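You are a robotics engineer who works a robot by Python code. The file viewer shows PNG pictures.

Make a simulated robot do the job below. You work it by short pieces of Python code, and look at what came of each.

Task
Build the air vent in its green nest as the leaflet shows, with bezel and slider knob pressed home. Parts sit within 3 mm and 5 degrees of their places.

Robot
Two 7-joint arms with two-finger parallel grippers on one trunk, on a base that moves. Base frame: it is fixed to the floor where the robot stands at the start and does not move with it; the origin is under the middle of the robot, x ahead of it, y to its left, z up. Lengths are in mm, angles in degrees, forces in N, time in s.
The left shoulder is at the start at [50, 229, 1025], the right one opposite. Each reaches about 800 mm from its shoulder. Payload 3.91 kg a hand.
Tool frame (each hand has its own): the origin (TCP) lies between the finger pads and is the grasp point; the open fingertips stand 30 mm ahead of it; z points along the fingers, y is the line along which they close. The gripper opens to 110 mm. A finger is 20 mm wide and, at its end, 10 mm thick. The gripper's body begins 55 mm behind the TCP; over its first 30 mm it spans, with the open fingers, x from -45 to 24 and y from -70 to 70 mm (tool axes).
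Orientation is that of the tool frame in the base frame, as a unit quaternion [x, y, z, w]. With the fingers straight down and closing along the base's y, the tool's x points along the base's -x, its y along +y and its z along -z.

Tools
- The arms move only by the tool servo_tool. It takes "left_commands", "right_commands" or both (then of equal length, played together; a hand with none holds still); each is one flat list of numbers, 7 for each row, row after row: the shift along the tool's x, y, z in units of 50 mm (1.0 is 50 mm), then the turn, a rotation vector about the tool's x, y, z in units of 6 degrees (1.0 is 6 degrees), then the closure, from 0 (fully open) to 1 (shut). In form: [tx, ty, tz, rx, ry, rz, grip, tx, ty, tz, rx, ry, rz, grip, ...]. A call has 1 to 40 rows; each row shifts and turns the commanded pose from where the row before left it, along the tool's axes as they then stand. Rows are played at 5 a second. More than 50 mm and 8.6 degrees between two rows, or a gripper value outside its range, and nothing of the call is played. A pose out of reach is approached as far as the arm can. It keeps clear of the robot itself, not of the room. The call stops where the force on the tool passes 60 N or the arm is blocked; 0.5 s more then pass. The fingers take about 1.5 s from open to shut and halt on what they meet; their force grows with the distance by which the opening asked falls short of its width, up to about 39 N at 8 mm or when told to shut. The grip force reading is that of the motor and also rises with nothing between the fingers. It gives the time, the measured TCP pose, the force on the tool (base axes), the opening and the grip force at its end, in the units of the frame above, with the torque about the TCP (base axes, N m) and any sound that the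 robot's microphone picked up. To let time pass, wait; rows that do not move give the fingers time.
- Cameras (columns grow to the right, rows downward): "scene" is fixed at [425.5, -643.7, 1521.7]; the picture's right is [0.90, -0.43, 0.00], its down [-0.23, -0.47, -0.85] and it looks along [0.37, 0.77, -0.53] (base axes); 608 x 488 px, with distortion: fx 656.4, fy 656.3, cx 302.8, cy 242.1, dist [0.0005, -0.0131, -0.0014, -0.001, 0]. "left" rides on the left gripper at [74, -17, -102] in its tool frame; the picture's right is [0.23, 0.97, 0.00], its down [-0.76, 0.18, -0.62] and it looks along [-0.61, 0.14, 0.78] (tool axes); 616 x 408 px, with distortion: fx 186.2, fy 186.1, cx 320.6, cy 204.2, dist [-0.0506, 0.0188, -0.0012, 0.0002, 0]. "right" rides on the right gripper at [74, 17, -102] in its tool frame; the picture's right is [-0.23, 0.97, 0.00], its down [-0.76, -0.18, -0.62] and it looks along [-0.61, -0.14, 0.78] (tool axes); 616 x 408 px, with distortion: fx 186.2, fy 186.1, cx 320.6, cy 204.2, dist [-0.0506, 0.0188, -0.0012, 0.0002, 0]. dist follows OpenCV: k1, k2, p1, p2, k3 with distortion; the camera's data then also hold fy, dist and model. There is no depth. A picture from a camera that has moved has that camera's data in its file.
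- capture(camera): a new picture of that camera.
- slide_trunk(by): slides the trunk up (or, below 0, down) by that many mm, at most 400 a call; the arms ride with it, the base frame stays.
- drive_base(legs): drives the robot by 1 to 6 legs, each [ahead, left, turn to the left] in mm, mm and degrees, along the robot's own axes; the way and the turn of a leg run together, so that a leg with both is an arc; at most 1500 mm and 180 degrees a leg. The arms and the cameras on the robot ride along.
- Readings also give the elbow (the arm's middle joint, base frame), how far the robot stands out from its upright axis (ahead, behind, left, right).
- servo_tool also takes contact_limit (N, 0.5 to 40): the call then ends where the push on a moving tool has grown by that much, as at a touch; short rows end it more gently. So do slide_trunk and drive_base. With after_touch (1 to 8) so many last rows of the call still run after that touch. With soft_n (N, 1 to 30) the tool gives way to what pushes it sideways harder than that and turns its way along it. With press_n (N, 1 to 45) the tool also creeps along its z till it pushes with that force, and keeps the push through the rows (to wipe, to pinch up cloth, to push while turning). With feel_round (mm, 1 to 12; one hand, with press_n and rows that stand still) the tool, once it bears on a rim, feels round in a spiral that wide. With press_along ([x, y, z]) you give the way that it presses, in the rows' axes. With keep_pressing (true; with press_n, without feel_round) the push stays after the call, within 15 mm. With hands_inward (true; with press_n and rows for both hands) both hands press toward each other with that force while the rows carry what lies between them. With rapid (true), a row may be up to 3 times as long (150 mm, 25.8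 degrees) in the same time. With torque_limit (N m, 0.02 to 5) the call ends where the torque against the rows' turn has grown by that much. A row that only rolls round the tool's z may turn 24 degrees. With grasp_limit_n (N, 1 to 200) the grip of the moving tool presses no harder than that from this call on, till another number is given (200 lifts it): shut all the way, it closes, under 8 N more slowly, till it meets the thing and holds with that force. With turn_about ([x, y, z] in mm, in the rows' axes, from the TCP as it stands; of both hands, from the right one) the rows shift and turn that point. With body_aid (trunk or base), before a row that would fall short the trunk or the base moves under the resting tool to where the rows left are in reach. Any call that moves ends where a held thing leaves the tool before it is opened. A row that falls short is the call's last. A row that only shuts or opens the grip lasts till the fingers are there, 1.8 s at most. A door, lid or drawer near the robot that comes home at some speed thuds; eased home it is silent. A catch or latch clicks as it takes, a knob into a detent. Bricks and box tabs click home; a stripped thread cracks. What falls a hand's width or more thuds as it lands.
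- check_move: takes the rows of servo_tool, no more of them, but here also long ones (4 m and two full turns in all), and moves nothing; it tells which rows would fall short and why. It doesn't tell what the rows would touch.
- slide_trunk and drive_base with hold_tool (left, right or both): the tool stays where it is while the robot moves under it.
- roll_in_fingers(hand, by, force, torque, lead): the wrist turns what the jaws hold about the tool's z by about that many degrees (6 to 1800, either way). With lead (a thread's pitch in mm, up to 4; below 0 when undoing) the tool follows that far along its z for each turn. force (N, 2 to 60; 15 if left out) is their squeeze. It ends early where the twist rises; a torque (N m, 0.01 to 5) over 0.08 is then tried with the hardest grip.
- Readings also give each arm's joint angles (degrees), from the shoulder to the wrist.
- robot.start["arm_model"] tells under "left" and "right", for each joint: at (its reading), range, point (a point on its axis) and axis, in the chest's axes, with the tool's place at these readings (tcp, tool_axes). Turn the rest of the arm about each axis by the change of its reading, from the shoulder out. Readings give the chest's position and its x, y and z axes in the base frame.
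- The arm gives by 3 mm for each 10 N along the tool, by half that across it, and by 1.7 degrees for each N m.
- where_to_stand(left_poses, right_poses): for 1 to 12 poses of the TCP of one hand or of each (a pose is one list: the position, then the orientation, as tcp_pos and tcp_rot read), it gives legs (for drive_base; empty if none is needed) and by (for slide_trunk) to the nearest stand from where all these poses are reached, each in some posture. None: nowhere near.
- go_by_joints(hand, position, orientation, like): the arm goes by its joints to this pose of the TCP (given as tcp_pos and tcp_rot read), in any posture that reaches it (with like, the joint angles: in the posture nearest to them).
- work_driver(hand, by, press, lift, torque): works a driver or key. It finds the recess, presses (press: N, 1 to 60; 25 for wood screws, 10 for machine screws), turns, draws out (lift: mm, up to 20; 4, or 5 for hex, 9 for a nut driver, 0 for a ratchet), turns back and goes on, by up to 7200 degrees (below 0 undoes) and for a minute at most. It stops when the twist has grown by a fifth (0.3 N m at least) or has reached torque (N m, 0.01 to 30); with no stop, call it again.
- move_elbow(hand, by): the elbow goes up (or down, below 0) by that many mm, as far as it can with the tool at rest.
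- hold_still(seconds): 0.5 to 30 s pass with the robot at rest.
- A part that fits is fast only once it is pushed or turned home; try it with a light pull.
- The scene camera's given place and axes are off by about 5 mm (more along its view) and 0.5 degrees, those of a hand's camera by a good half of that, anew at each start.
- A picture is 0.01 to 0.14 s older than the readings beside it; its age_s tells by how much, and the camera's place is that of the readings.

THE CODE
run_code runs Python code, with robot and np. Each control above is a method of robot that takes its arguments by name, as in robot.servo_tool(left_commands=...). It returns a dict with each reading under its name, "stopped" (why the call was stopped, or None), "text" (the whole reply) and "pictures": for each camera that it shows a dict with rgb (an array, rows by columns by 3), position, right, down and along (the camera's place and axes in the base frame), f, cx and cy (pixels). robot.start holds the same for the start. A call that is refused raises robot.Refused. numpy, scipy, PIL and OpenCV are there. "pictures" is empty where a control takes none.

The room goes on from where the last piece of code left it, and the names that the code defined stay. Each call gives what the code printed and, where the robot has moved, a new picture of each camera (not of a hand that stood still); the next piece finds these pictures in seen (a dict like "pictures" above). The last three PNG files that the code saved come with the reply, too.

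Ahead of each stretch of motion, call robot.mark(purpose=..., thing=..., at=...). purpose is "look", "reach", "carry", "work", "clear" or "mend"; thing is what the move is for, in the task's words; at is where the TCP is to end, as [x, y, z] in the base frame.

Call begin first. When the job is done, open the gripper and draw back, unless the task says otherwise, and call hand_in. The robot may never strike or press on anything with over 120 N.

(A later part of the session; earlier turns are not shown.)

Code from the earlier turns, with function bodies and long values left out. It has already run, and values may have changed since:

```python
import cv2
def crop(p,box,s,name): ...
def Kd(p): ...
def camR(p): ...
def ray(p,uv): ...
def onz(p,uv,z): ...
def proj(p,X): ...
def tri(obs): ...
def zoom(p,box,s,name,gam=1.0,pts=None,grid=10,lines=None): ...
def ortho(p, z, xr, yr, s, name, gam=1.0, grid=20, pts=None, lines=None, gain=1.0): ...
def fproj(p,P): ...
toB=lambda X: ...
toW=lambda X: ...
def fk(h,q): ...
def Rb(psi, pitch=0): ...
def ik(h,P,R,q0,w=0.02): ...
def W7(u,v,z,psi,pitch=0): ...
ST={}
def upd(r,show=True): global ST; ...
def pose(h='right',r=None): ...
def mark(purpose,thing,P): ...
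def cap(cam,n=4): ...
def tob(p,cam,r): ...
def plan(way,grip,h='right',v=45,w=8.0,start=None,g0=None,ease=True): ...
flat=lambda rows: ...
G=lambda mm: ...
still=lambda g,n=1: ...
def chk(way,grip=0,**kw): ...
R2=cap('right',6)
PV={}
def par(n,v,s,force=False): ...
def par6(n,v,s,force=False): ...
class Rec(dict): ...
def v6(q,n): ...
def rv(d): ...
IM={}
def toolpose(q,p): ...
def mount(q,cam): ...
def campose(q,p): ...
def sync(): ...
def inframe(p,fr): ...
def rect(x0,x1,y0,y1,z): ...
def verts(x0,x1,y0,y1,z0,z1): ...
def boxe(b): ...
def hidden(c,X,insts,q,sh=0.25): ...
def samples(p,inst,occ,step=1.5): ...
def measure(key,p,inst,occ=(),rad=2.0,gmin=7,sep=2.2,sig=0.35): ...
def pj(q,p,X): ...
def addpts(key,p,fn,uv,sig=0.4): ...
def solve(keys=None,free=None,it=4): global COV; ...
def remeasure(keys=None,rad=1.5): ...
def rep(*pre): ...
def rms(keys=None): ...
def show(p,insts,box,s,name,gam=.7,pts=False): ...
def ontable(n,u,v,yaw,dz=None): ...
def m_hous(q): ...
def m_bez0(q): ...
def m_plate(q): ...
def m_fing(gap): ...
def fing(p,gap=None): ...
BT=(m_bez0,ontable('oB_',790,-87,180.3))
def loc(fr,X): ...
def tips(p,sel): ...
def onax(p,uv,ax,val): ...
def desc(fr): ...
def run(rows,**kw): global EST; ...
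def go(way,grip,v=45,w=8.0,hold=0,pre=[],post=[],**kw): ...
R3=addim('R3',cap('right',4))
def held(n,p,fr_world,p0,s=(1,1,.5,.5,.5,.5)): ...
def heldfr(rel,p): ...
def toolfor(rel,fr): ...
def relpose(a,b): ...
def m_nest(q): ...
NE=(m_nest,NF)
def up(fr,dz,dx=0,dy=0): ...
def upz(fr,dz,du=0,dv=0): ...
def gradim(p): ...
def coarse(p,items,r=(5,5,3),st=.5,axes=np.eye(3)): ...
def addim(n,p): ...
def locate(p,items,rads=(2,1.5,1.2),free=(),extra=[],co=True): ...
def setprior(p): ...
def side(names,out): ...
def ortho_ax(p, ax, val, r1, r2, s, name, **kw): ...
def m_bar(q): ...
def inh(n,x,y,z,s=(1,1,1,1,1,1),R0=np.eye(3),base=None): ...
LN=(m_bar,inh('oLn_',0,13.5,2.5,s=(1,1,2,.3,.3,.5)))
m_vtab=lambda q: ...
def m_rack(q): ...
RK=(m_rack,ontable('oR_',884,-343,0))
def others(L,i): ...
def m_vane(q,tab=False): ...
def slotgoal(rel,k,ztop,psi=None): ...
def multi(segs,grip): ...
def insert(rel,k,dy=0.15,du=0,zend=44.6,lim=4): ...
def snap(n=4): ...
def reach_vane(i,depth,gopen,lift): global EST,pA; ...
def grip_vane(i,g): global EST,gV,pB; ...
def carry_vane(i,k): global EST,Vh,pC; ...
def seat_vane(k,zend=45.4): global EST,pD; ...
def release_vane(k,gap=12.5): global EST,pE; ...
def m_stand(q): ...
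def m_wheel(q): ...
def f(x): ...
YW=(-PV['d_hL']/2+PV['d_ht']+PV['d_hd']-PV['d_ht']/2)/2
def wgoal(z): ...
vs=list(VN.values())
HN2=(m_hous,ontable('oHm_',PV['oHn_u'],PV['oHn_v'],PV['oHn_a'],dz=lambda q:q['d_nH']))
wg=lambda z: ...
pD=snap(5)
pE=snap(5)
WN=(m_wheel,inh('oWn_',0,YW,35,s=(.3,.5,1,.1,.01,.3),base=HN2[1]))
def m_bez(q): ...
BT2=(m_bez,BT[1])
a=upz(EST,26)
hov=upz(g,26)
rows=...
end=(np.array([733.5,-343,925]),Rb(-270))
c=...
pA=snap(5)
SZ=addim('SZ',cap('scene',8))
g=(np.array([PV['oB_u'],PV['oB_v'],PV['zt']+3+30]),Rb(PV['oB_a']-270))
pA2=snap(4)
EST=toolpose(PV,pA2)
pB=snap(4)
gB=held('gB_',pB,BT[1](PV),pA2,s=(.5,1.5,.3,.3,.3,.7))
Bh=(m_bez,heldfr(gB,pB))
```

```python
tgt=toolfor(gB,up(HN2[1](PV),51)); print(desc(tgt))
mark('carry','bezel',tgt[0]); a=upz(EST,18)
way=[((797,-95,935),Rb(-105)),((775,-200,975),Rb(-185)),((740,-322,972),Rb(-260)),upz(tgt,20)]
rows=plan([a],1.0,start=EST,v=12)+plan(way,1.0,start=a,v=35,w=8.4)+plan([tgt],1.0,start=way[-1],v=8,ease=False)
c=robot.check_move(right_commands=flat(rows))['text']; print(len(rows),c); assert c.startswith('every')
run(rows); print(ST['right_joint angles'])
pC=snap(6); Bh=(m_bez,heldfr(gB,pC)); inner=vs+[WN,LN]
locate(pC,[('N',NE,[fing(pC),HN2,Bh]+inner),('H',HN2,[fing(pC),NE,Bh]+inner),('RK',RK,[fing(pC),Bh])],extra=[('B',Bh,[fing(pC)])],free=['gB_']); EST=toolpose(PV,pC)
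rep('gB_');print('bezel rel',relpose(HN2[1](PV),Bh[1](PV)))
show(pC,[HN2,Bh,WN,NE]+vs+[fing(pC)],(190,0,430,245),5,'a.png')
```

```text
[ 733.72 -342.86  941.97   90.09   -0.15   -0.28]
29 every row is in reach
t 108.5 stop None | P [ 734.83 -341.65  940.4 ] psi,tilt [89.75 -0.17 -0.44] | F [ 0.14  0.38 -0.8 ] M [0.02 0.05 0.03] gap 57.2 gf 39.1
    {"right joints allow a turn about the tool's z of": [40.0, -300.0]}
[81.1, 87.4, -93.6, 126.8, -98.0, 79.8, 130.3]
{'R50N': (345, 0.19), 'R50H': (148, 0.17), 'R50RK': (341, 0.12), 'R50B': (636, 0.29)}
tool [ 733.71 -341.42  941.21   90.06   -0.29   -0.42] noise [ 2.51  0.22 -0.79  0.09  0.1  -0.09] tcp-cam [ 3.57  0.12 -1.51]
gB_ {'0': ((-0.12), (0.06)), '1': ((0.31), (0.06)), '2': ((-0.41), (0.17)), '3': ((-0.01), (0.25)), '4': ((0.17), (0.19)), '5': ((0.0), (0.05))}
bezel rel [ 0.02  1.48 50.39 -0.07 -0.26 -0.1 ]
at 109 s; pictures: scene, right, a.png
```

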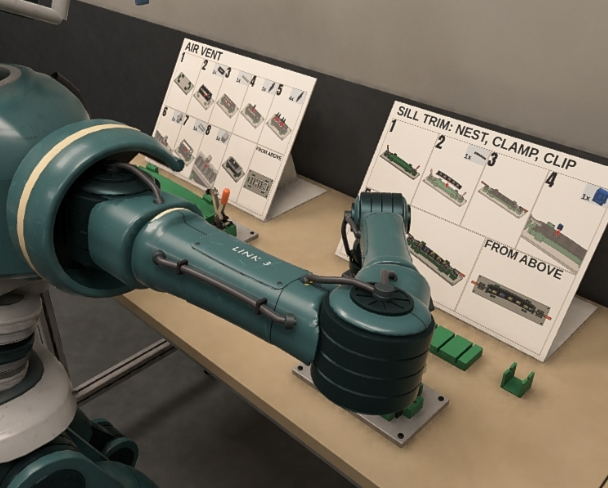

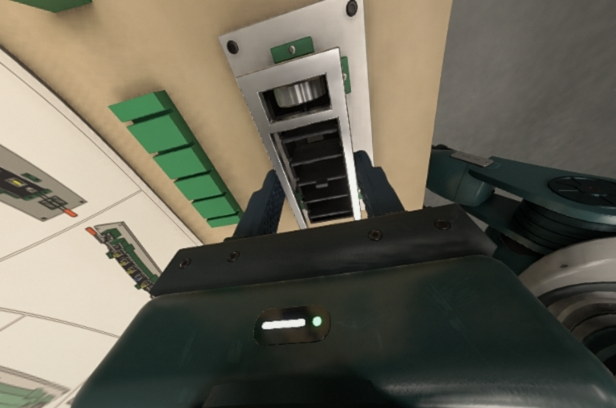

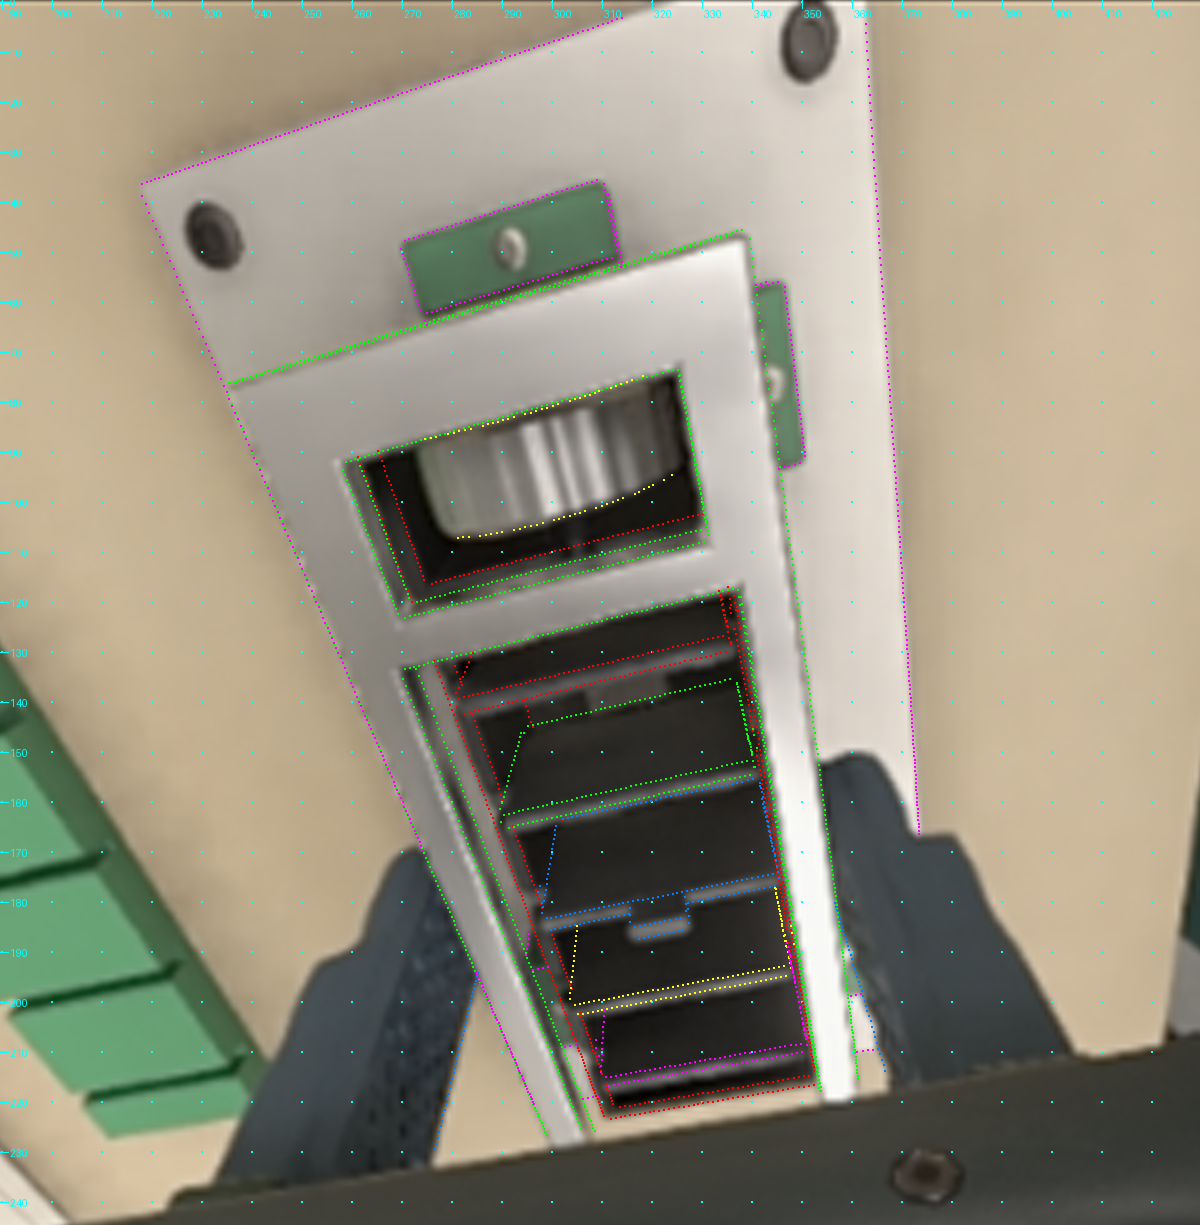

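```python
bg=lambda z:upz(toolfor(gB,up(HN2[1](PV),z)),0,0,.15)
mark('carry','bezel',bg(33)[0])
run(multi([(bg(48),2),(bg(32),1.6)],1.0),contact_limit=5)
def look_bezel():
    global pD,EST,Bd
    pD=snap(6); Bd=(m_bez,heldfr(gB,pD))
    locate(pD,[('N',NE,[fing(pD),HN2,Bd]+inner),('RK',RK,[fing(pD),Bd])],extra=[('B',Bd,[fing(pD)]+inner)]); EST=toolpose(PV,pD)
    print('bezel rel',relpose(HN2[1](PV),Bd[1](PV)))
    show(pD,[HN2,Bd,WN,NE]+vs+[fing(pD)],(190,0,430,245),5,'a.png')
look_bezel()
```

```text
t 111.0 stop stopped in row 10 (right hand): the force on the tool changed by as much as was asked; the commanded pose now lies on the row's line, as far along as the tool got | P [ 733.99 -342.19  932.1 ] psi,tilt [90.   -0.73 -0.05] | F [ 0.61 -0.65  2.4 ] M [0.1  0.05 0.  ] gap 57.2 gf 39.1
    {"right joints allow a turn about the tool's z of": [40.0, -300.0], 'stopped in row 10 (right hand)': "the force on the tool changed by as much as was asked; the commanded pose now lies on the row's line, as far along as the tool got"}
{'R51N': (334, 0.16), 'R51RK': (355, 0.11), 'R51B': (496, 0.22)}
tool [ 733.97 -342.35  931.16   90.06   -0.78   -0.08] noise [ 1.73  0.92 -0.49  0.08  0.04 -0.  ] tcp-cam [1.67 1.22 0.54]
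bezel rel [ 0.08  0.83 40.35  0.43  0.07 -0.1 ]
at 111 s; pictures: scene, right, a.png
```

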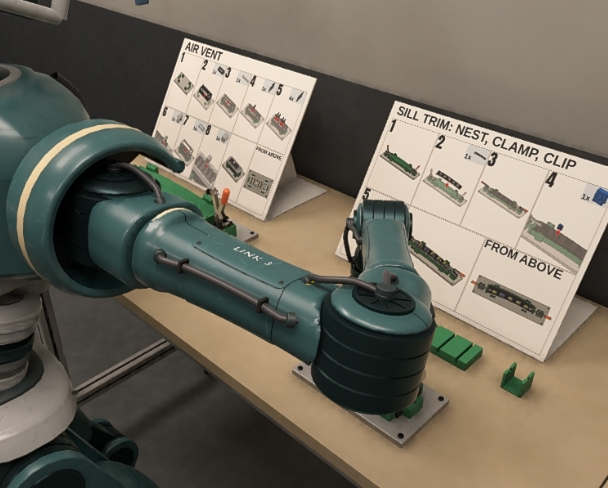

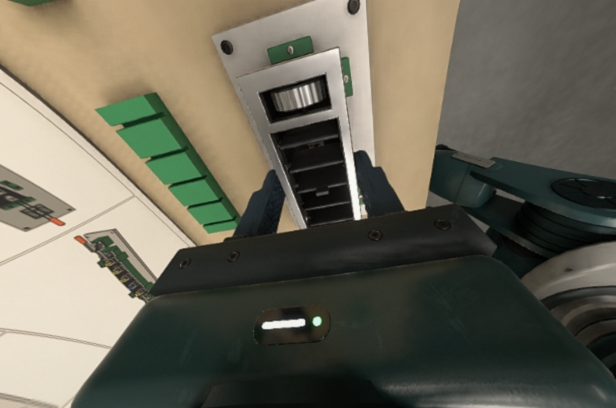

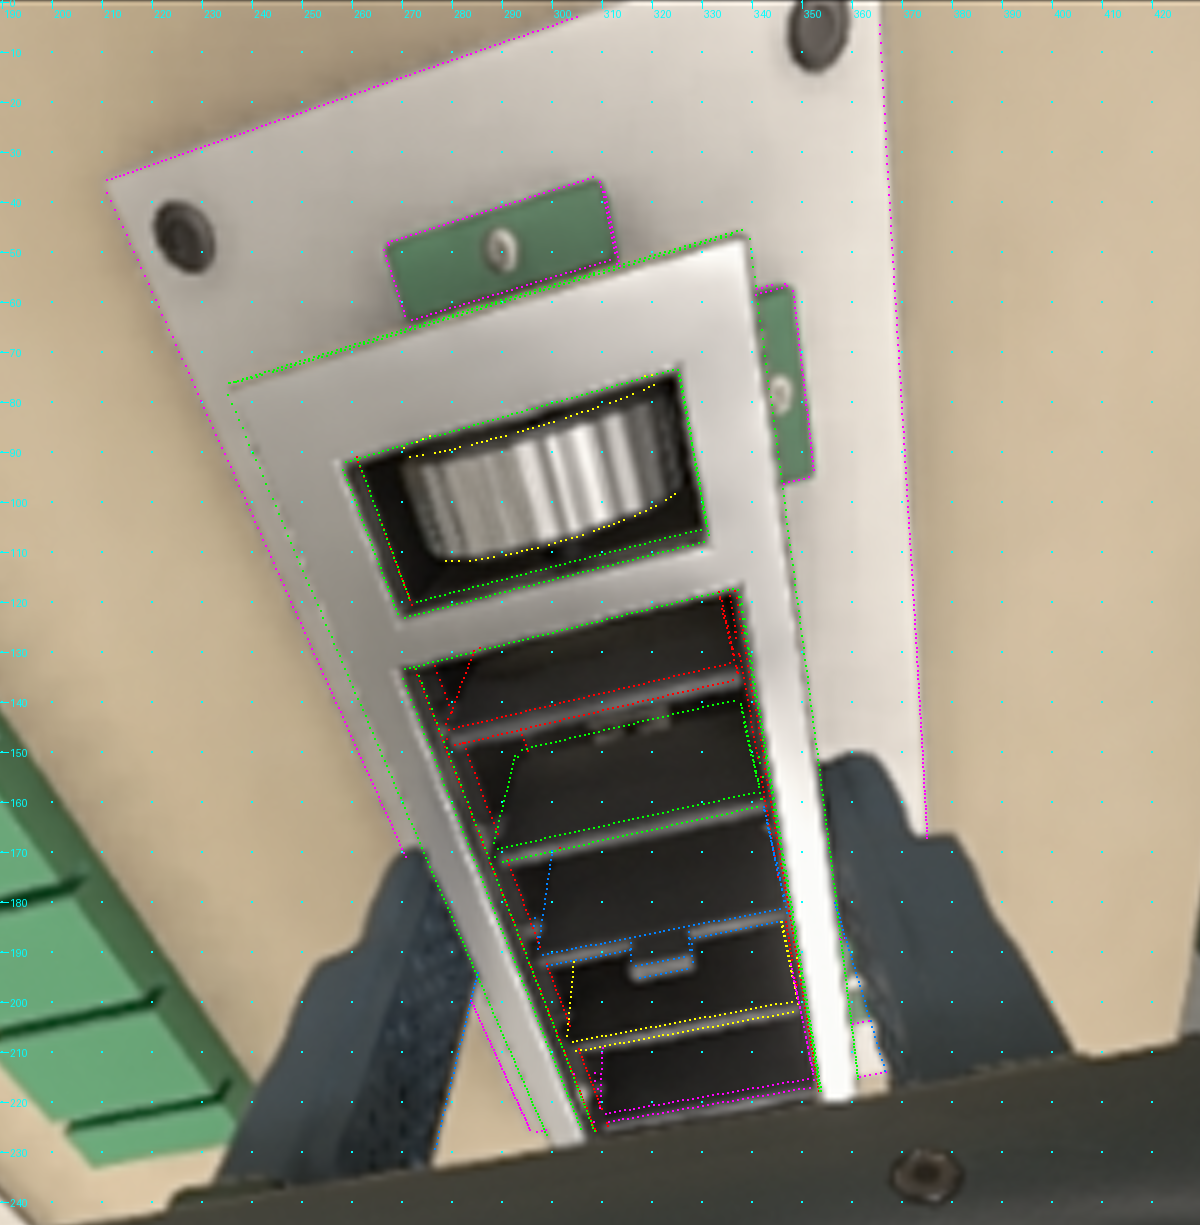

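```python
def feel(n=3):
    F=[toB(ST['right_wrist_force'])];M=[toB(ST['right_moment'])];Fm=[]
    for i in range(n):
        r=upd(robot.hold_still(seconds=0.5),False); F.append(toB(r['right_wrist_force']));M.append(toB(r['right_moment']));Fm.append(toB(r['right_mean force']))
    print('F',np.array(Fm),'\nM',np.array(M),np.mean(M,0))
feel(3)
P=inframe(pD,HN2[1](PV))
ortho(P,47,(-35,35),(-80,70),9,'a.png',gam=.55,grid=5)
ortho(inframe(pC,HN2[1](PV)),47,(-35,35),(-80,70),9,'b.png',gam=.55,grid=5)
LL=addim('LL',cap('left',8)); zoom(LL,(0,0,150,80),9,'c.png',gam=.8)
```

```text
F [[ 0.03  0.01  1.36]
 [ 0.29 -0.15  0.62]
 [ 0.3  -0.06  0.37]] 
M [[ 0.1   0.05  0.  ]
 [ 0.01  0.01 -0.01]
 [ 0.08  0.   -0.01]
 [ 0.03  0.01 -0.01]] [ 0.05  0.02 -0.01]
at 113 s; pictures: scene, a.png, b.png, c.png
```

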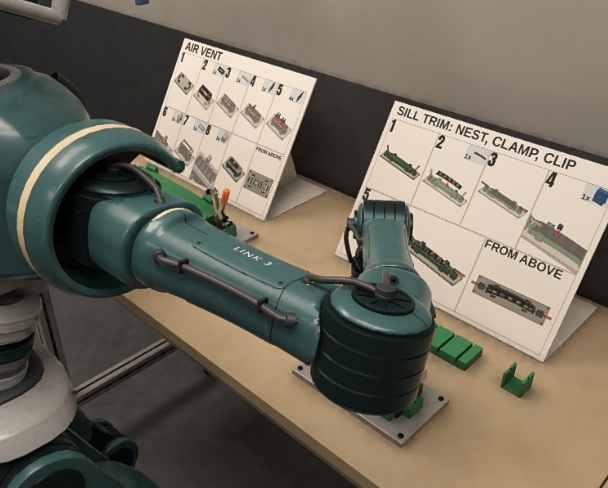

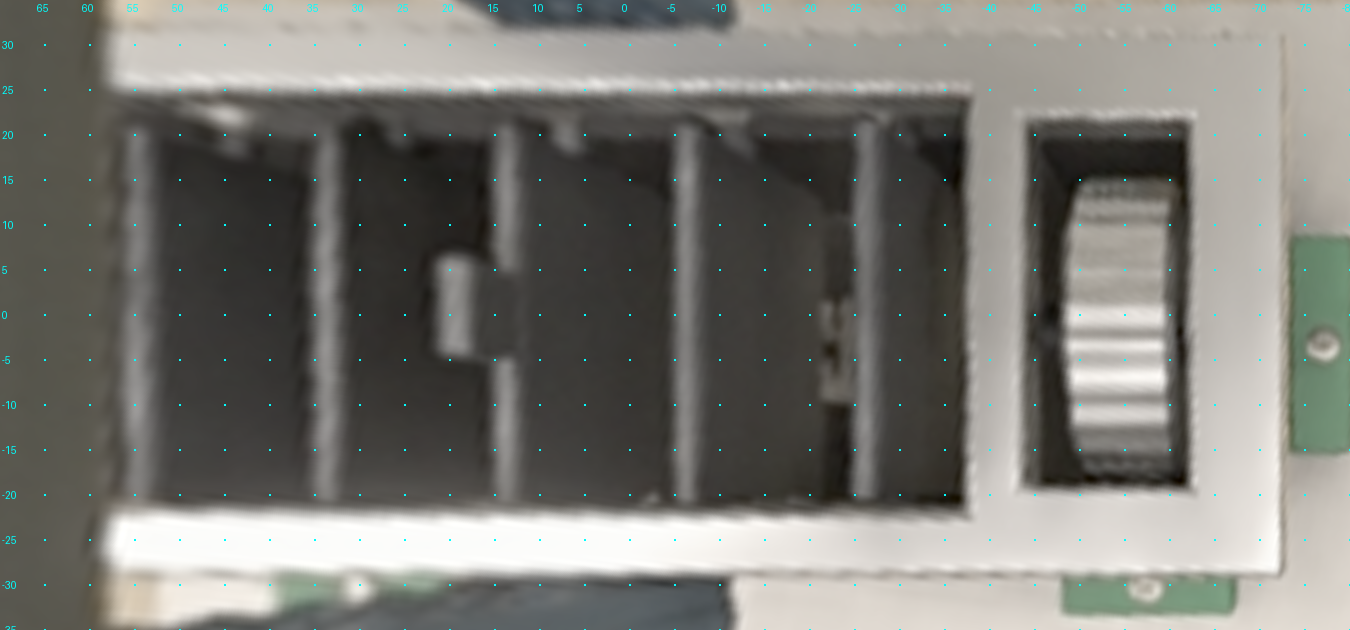

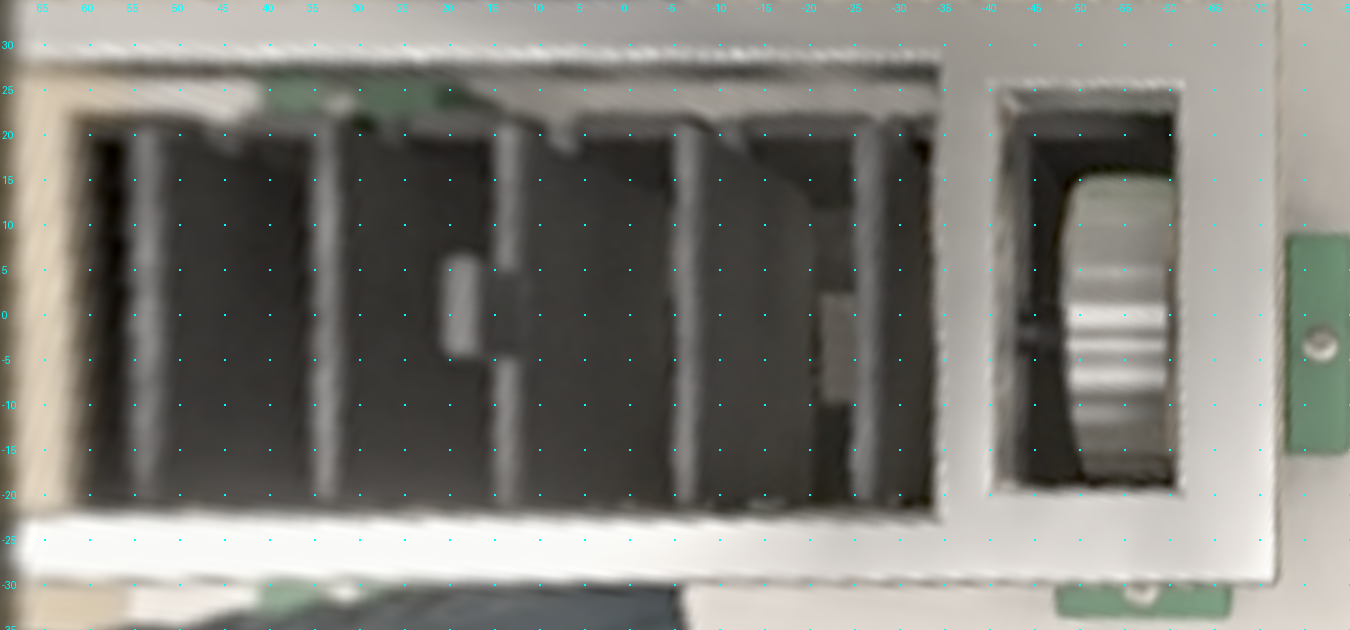

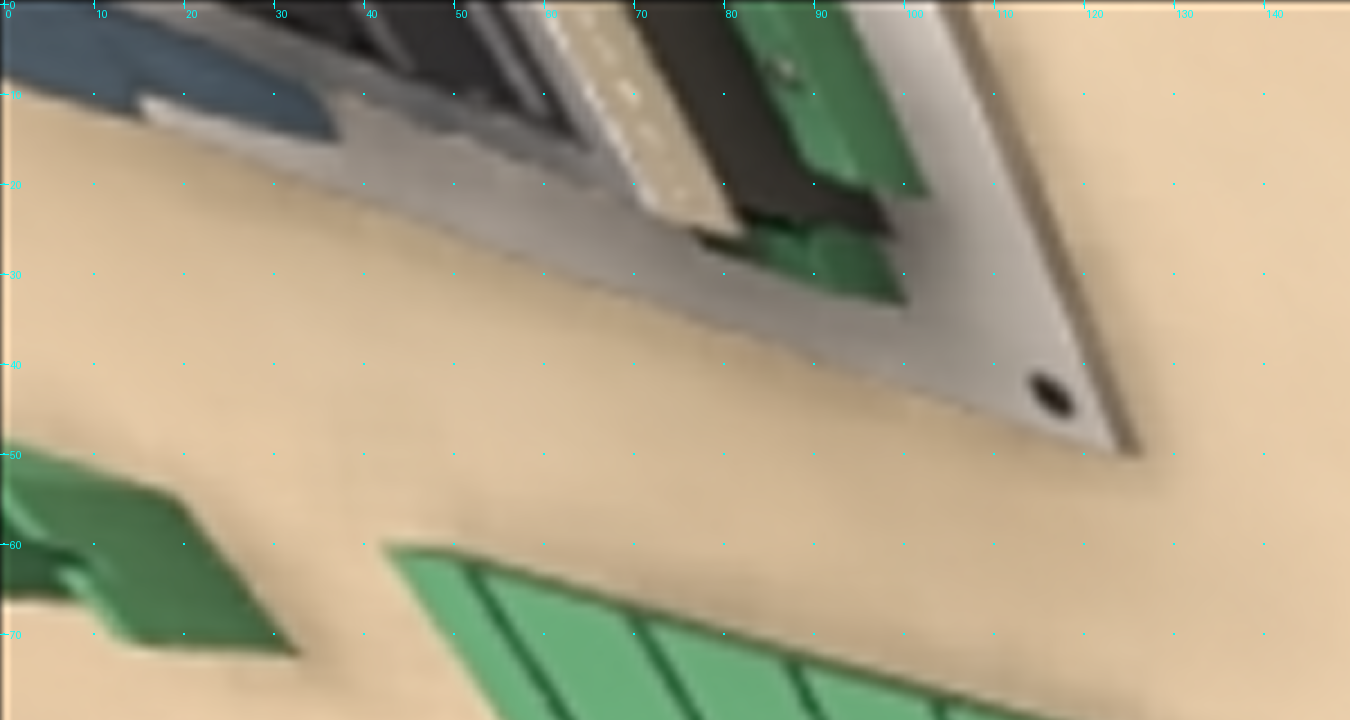

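```python
def prof(p,fr,z,x0,x1,y0,y1,ax=0):
    P=inframe(p,fr); xs=np.arange(x0,x1,.1); ys=np.linspace(y0,y1,30); X,Y=np.meshgrid(xs,ys)
    Q=np.stack([X,Y,np.full_like(X,z)] if ax==0 else [Y,X,np.full_like(X,z)],-1)
    uv=fproj(P,Q.reshape(-1,3)).reshape(X.shape+(2,)).astype(np.float32)
    return xs,cv2.remap(p['f32'],uv[...,0],uv[...,1],cv2.INTER_CUBIC).mean(0)
def edges(xs,c,thr=8):
    g=c.mean(1); d=(g[6:]-g[:-6]); x=xs[3:-3]; from scipy.signal import find_peaks
    k,_=find_peaks(np.abs(d),height=thr,distance=5); return [(round(float(x[i]),1),int(d[i])) for i in k]
for p in (pB,pC,pD):
    fr=heldfr(gB,p)(PV); print(p['name'])
    for y0,y1 in ((-71,-66),(-61,-49),(-38,-30),(20,30),(38,50)):
        print('  ',y0,edges(*prof(p,fr,PV['d_bH'],-33,33,y0,y1)))
    print('   len',edges(*prof(p,fr,PV['d_bH'],-80,-35,-15,15,ax=1)))
print('housing in pC',[edges(*prof(pC,HN2[1](PV),PV['d_hH'],15,30,y0,y1),thr=3) for y0,y1 in ((-60,-48),(-20,-12),(0,8),(20,28),(58,64))])
print('len',edges(*prof(pC,HN2[1](PV),PV['d_hH'],62,80,-15,15,ax=1),thr=3))
ortho(inframe(pD,HN2[1](PV)),47,(-30,-10),(-35,62),14,'a.png',gam=.5,grid=5)
ortho(inframe(pD,HN2[1](PV)),47,(10,30),(-35,62),14,'b.png',gam=.5,grid=5)
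ortho(inframe(IM['R43'],HN2[1](PV)),47,(-30,30),(-35,62),14,'c.png',gam=.5,grid=5)
```

```text
R49
   -71 [(-32.3, -8), (-31.2, -12), (-27.7, 69), (28.1, -51), (29.1, 9)]
   -61 [(-31.3, -13), (-28.6, 30), (-27.7, 52), (-19.4, -84), (12.4, -10), (17.5, 33), (19.9, 81), (28.2, -50)]
   -38 [(-31.6, -14), (-28.8, 34), (-27.4, 17), (-23.0, 21), (-22.0, -36), (15.1, -9), (19.7, 34), (22.8, 86), (28.2, -58), (29.4, 8)]
   20 [(-28.6, 44), (-22.1, -14), (14.8, -19), (19.9, 31), (23.0, 53), (28.4, -37)]
   38 [(-28.7, 23), (-21.8, -14), (14.6, -14), (20.0, 23), (22.9, 27), (28.2, -18)]
   len [(-73.1, 80), (-64.0, -98), (-47.8, 14), (-45.9, 84), (-40.7, -82)]
R50
   -71 [(-31.8, -39), (-28.9, -10), (-27.9, 80), (-26.9, -8)]
   -61 [(-31.7, -53), (-30.1, 10), (-29.0, -12), (-27.9, 71), (-19.5, -76), (-12.6, 12), (-11.0, -11), (-9.0, 31), (-7.5, -25), (-5.8, 31), (-4.7, -35), (-3.4, 34), (-1.4, -37), (1.3, 10), (2.4, -12), (10.9, -22), (14.8, 8), (17.4, 22), (19.6, 49), (20.6, -15), (28.4, 9)]
   -38 [(-28.8, -42), (-27.8, 52), (-22.6, -53), (17.1, 29), (20.0, -24), (22.2, 52), (23.3, -23), (28.4, 11)]
   20 [(-30.9, 40), (-28.9, -13), (-27.8, 60), (-22.2, -68), (16.7, 18), (20.2, -32), (22.1, 69), (23.6, -19), (28.0, -11)]
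   38 [(-29.1, -12), (-27.8, 38), (-22.2, -53), (17.2, 22), (20.3, -25), (22.3, 43), (23.7, -12), (28.0, -14), (29.4, 13)]
   len [(-74.6, -16), (-73.8, 42), (-72.9, 53), (-63.8, -61), (-62.3, 16), (-53.1, -33), (-49.2, 11), (-47.7, 20), (-45.8, 40), (-44.7, -9), (-40.2, -49)]
R51
   -71 [(-32.4, -35), (-28.9, -9), (-27.9, 83), (-26.9, -9), (27.7, -8), (28.6, 9), (31.5, -12)]
   -61 [(-32.6, -71), (-30.8, 13), (-29.1, -8), (-28.0, 75), (-19.5, -79), (-17.4, 11), (-15.4, 20), (-12.4, 47), (-10.5, -39), (-9.1, 39), (-8.3, 39), (-6.7, -39), (-4.8, 41), (-3.7, -59), (-2.3, 44), (-0.1, -41), (2.8, 10), (3.8, -13), (8.4, -24), (9.5, 15), (10.9, -26), (13.0, -16), (17.4, 14), (19.5, 63), (20.6, -17), (28.2, 8)]
   -38 [(-28.8, -37), (-27.8, 53), (-22.5, -54), (19.6, 8), (22.1, 58), (23.3, -26), (28.4, 11), (32.1, 8)]
   20 [(-30.9, 28), (-27.8, 66), (-22.2, -74), (22.1, 71), (23.6, -20), (27.9, -8), (31.0, -10)]
   38 [(-29.0, -16), (-27.7, 35), (-22.1, -63), (19.3, 9), (22.2, 54), (23.7, -12), (28.0, -13), (29.4, 10)]
   len [(-74.5, -12), (-73.8, 44), (-72.9, 53), (-63.6, -67), (-60.9, 48), (-50.9, -47), (-47.8, 12), (-46.0, 54), (-44.7, -9), (-40.4, -53)]
housing in pC [[(16.9, -27), (21.7, 4), (25.0, 22), (26.2, -3), (27.6, 45), (28.7, -14)], [(21.8, 9), (24.8, 27), (28.0, -16)], [(21.8, 11), (24.9, 24), (28.2, -18)], [(22.0, 11), (25.0, -6), (27.0, 8)], [(22.8, -5), (24.9, 42), (28.6, -37)]]
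len [(69.4, 31), (75.5, -31)]
at 113 s; pictures: a.png, b.png, c.png
```

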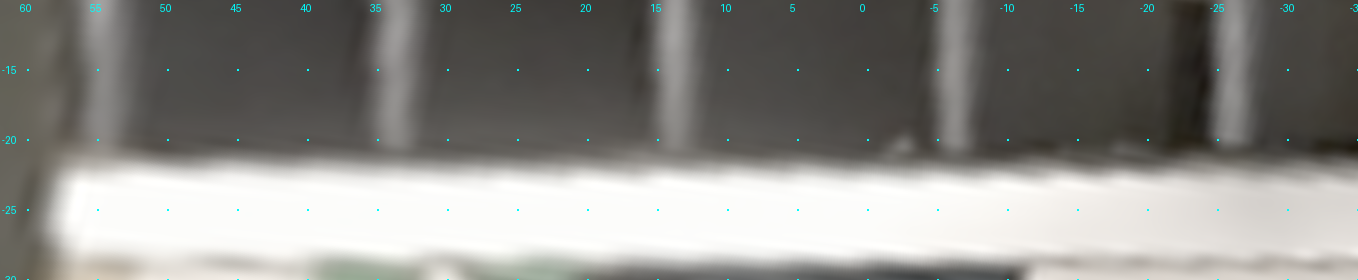

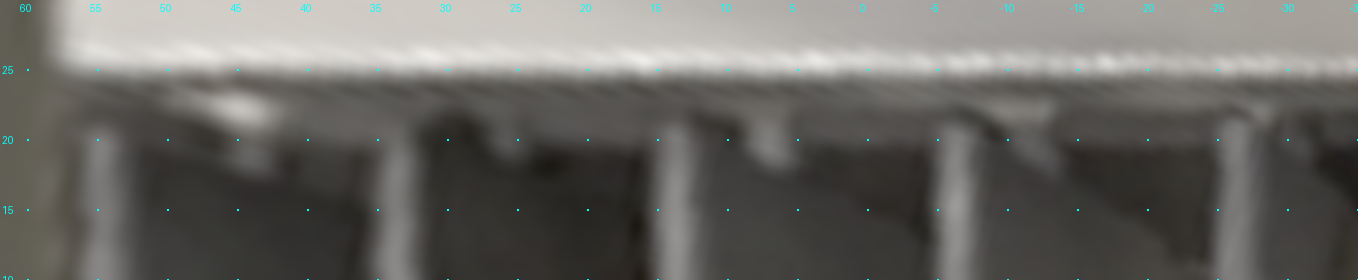

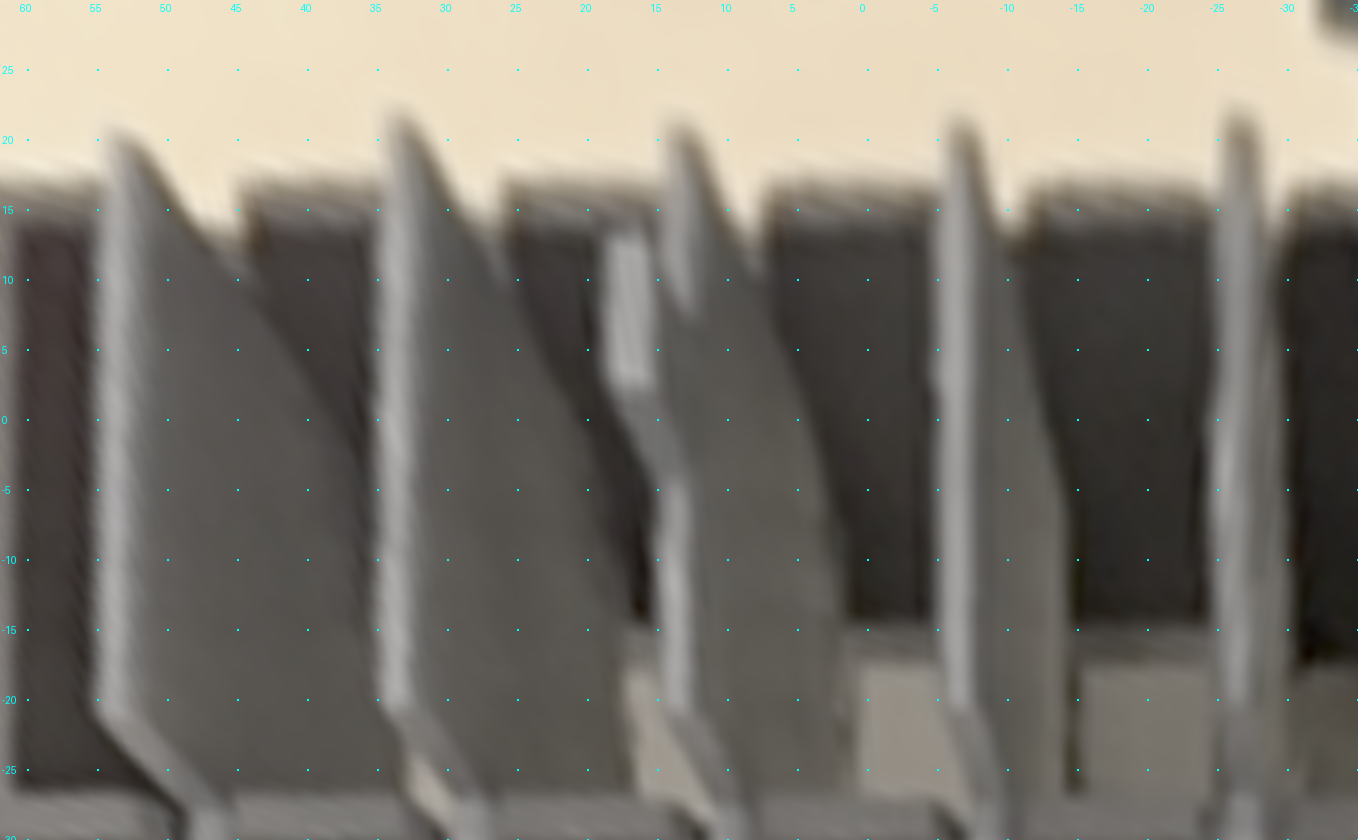

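```python
def nudge(fr,d,r,about=(0,0,32)):
    P,R=fr; c=P+R@np.array(about); R2_=rv(r)@R; return (c+np.array(d)-R2_@np.array(about),R2_)
a=nudge(EST,(-0.3,-0.8,0.5),(-0.3,0,0.28))
run(multi([(a,2),(upz(a,-8.5),1.3)],1.0),contact_limit=6)
look_bezel()
```

```text
t 114.1 stop stopped in row 5 (right hand): the force on the tool changed by as much as was asked; the commanded pose now lies on the row's line, as far along as the tool got | P [ 732.72 -344.18  931.9 ] psi,tilt [90.48 -0.35 -0.31] | F [-0.72 -0.8   1.2 ] M [0.09 0.05 0.05] gap 57.2 gf 38.9
    {"right joints allow a turn about the tool's z of": [40.0, -300.0], 'stopped in row 5 (right hand)': "the force on the tool changed by as much as was asked; the commanded pose now lies on the row's line, as far along as the tool got"}
{'R52N': (330, 0.17), 'R52RK': (350, 0.11), 'R52B': (469, 0.26)}
tool [ 734.01 -343.34  931.41   90.6    -0.43   -0.27] noise [ 0.31  0.87 -1.32  0.14  0.04  0.01] tcp-cam [-1.06  0.29 -0.66]
bezel rel [ 0.23 -0.37 40.59  0.07 -0.12  0.44]
at 114 s; pictures: scene, a.png
```

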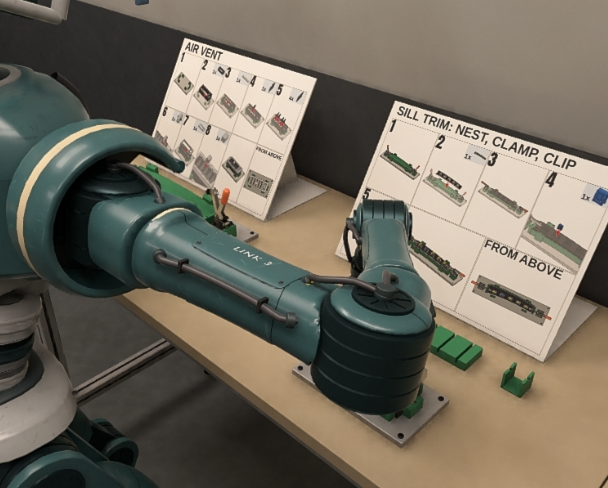

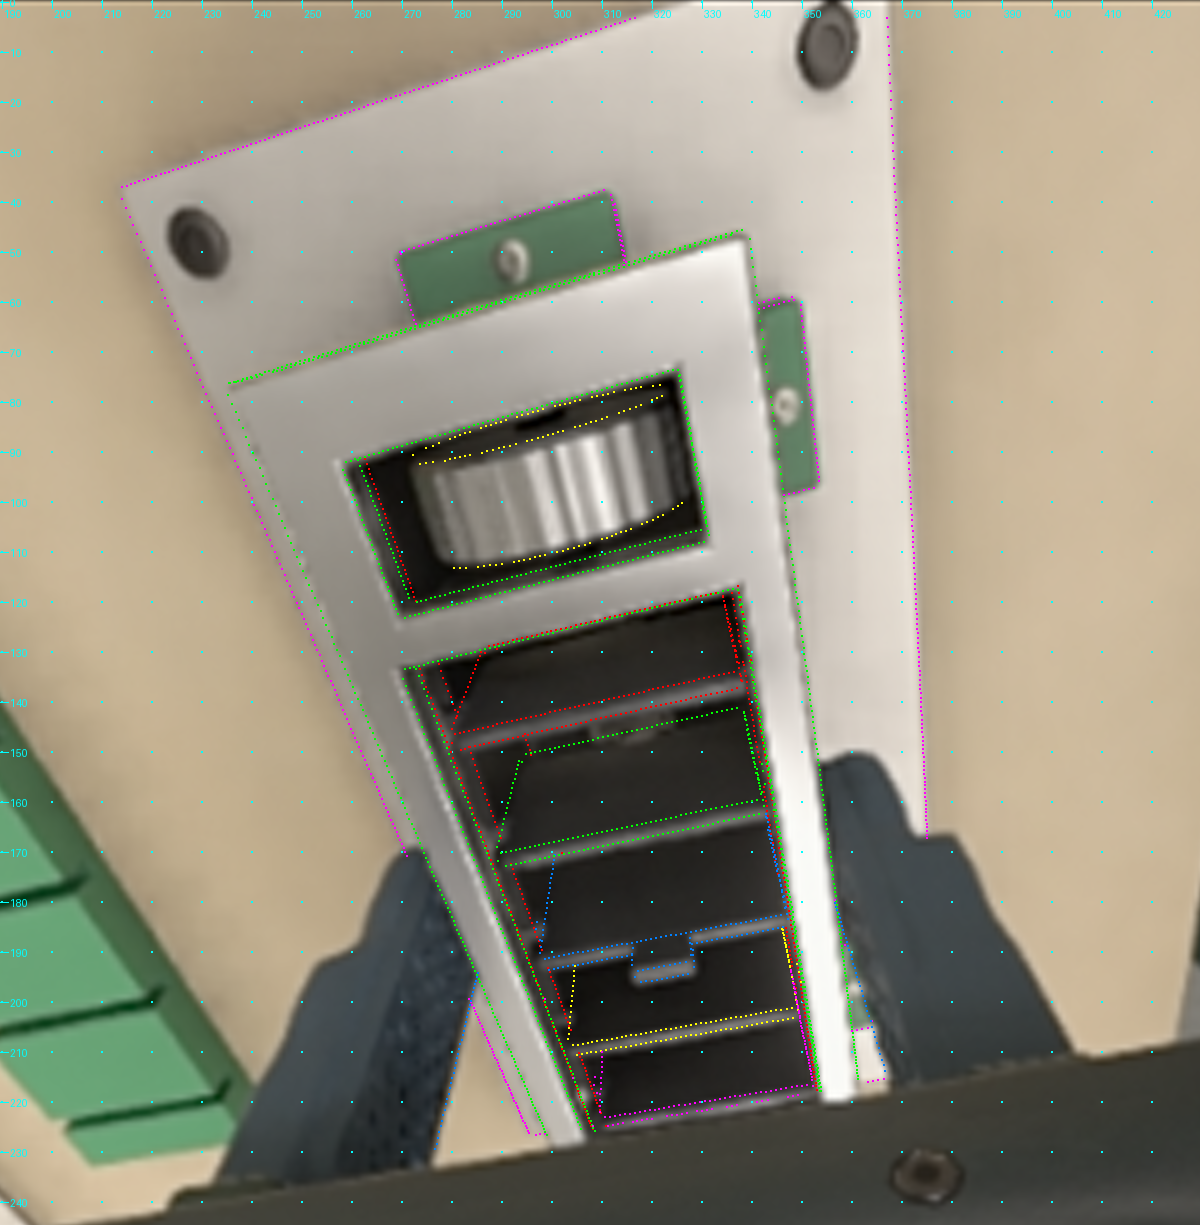

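```python
mark('work','bezel',bg(33)[0])
r=run(still(1.0,5),press_n=7); print(r['text'][:600])
look_bezel()
```

```text
t 115.2 stop None | P [ 732.51 -343.89  931.1 ] psi,tilt [90.26 -0.7  -0.21] | F [-0.33  0.55  6.4 ] M [ 0.32  0.16 -0.03] gap 57.2 gf 39.1
    {'left_mean force': [-0.13, -0.41, -0.1], 'right_mean force': [0.28, -0.08, 5.17], "right joints allow a turn about the tool's z of": [40.0, -300.0]}
time: 115.2
left_tcp_pos: [641.3, 482.9, 1325.0]
left_tcp_rot: [-0.178, 0.984, -0.001, 0.001]
left_wrist_force: [-0.3, -0.6, 0.4]
left_mean force: [-0.13, -0.41, -0.1]
left_moment: [-0.01, 0.01, 0.04]
left_finger_gap: 110.2
left_grip_force: 0.0
left_joint angles: [140.8, 43.3, -96.3, 93.3, 130.7, -115.1, 57.4]
left_elbow: [417.7, 629.7, 1375.5]
right_tcp_pos: [806.2, -69.8, 931.1]
right_tcp_rot: [0.821, -0.57, -0.004, -0.005]
right_wrist_force: [-0.5, 0.4, 6.4]
right_mean force: [0.28, -0.08, 5.17]
right_moment: [0.24, 0.26, -0.03]
right_finger_gap: 57.2
right_grip_force: 39.1
right_joint angl
{'R53N': (342, 0.2), 'R53RK': (359, 0.11), 'R53B': (484, 0.26)}
tool [ 733.98 -343.13  930.68   90.53   -0.84   -0.17] noise [ 0.69  0.14 -0.47  0.18  0.04 -0.06] tcp-cam [-0.78 -0.32  0.17]
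bezel rel [ 0.14  0.07 39.86  0.48 -0.02  0.37]
at 115 s; pictures: scene, a.png
```

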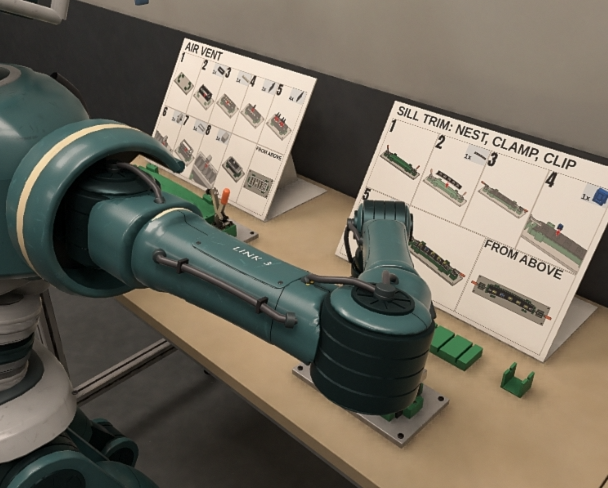

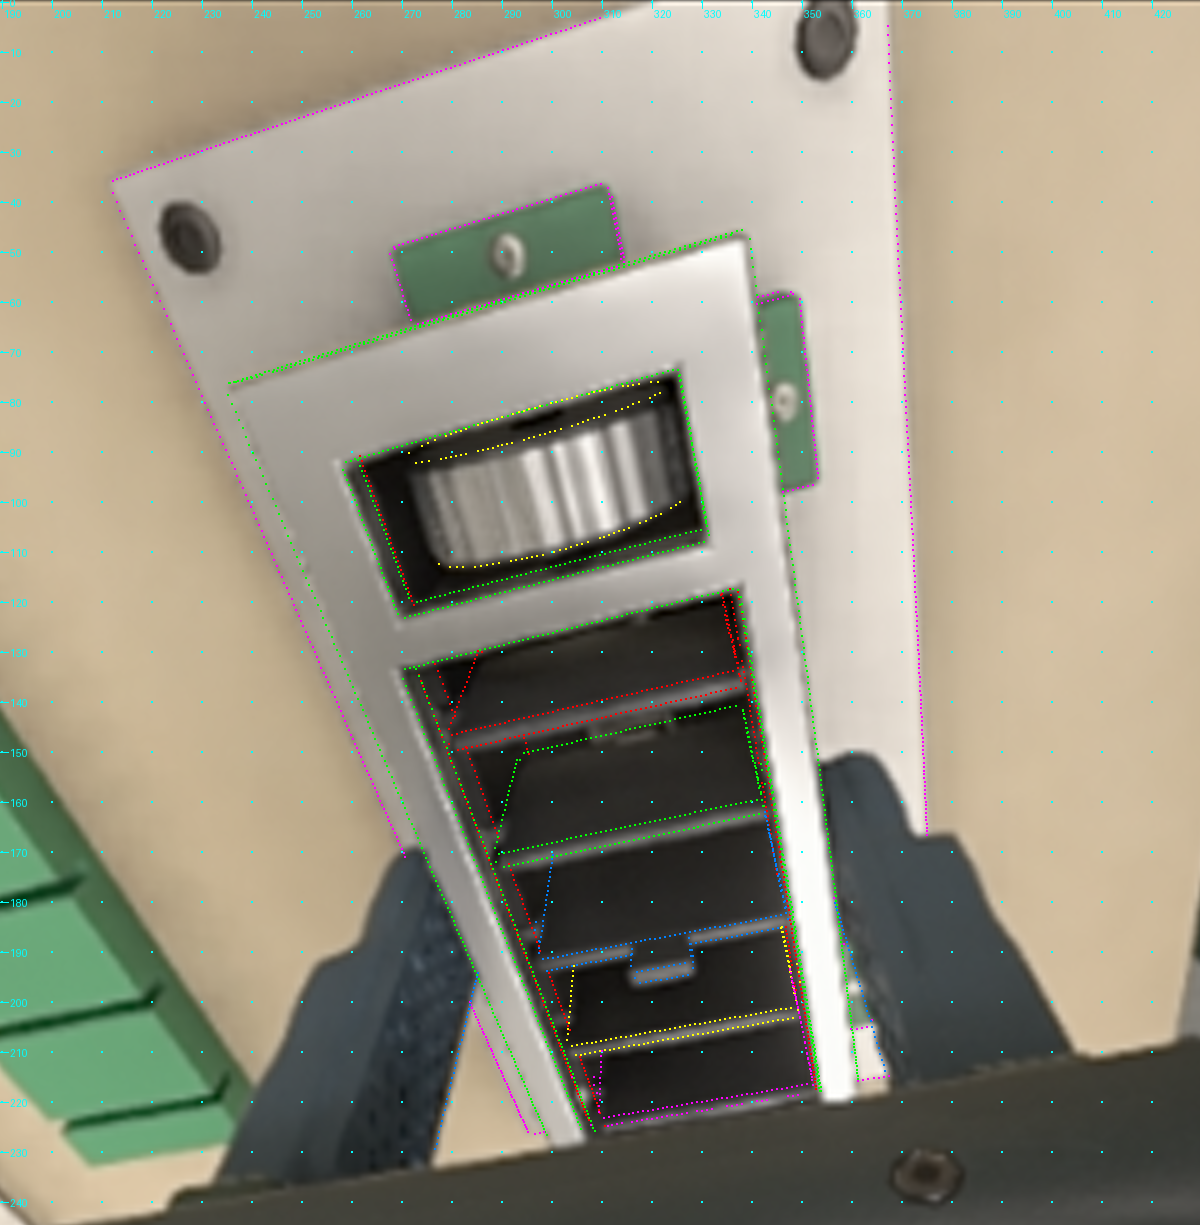

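```python
a=nudge(EST,(-0.85,0,2.2),(0,-0.6,-0.1))
run(multi([(a,3),(upz(a,-8.5),1.3)],1.0),contact_limit=6)
look_bezel()
```

```text
t 116.6 stop stopped in row 4 (right hand): the force on the tool changed by as much as was asked; the commanded pose now lies on the row's line, as far along as the tool got | P [ 731.17 -343.18  930.4 ] psi,tilt [90.42 -0.14 -0.6 ] | F [0.27 0.43 0.  ] M [ 0.02 -0.01 -0.01] gap 57.2 gf 38.9
    {"right joints allow a turn about the tool's z of": [40.0, -300.0], 'stopped in row 4 (right hand)': "the force on the tool changed by as much as was asked; the commanded pose now lies on the row's line, as far along as the tool got"}
{'R54N': (339, 0.23), 'R54RK': (349, 0.11), 'R54B': (513, 0.23)}
tool [ 732.79 -343.26  930.73   90.34   -0.17   -0.8 ] noise [ 1.81 -1.81  0.37  0.04 -0.07 -0.03] tcp-cam [ 0.35 -1.66  0.11]
bezel rel [-0.69 -0.42 39.91 -0.18 -0.65  0.18]
at 117 s; pictures: scene, a.png
```

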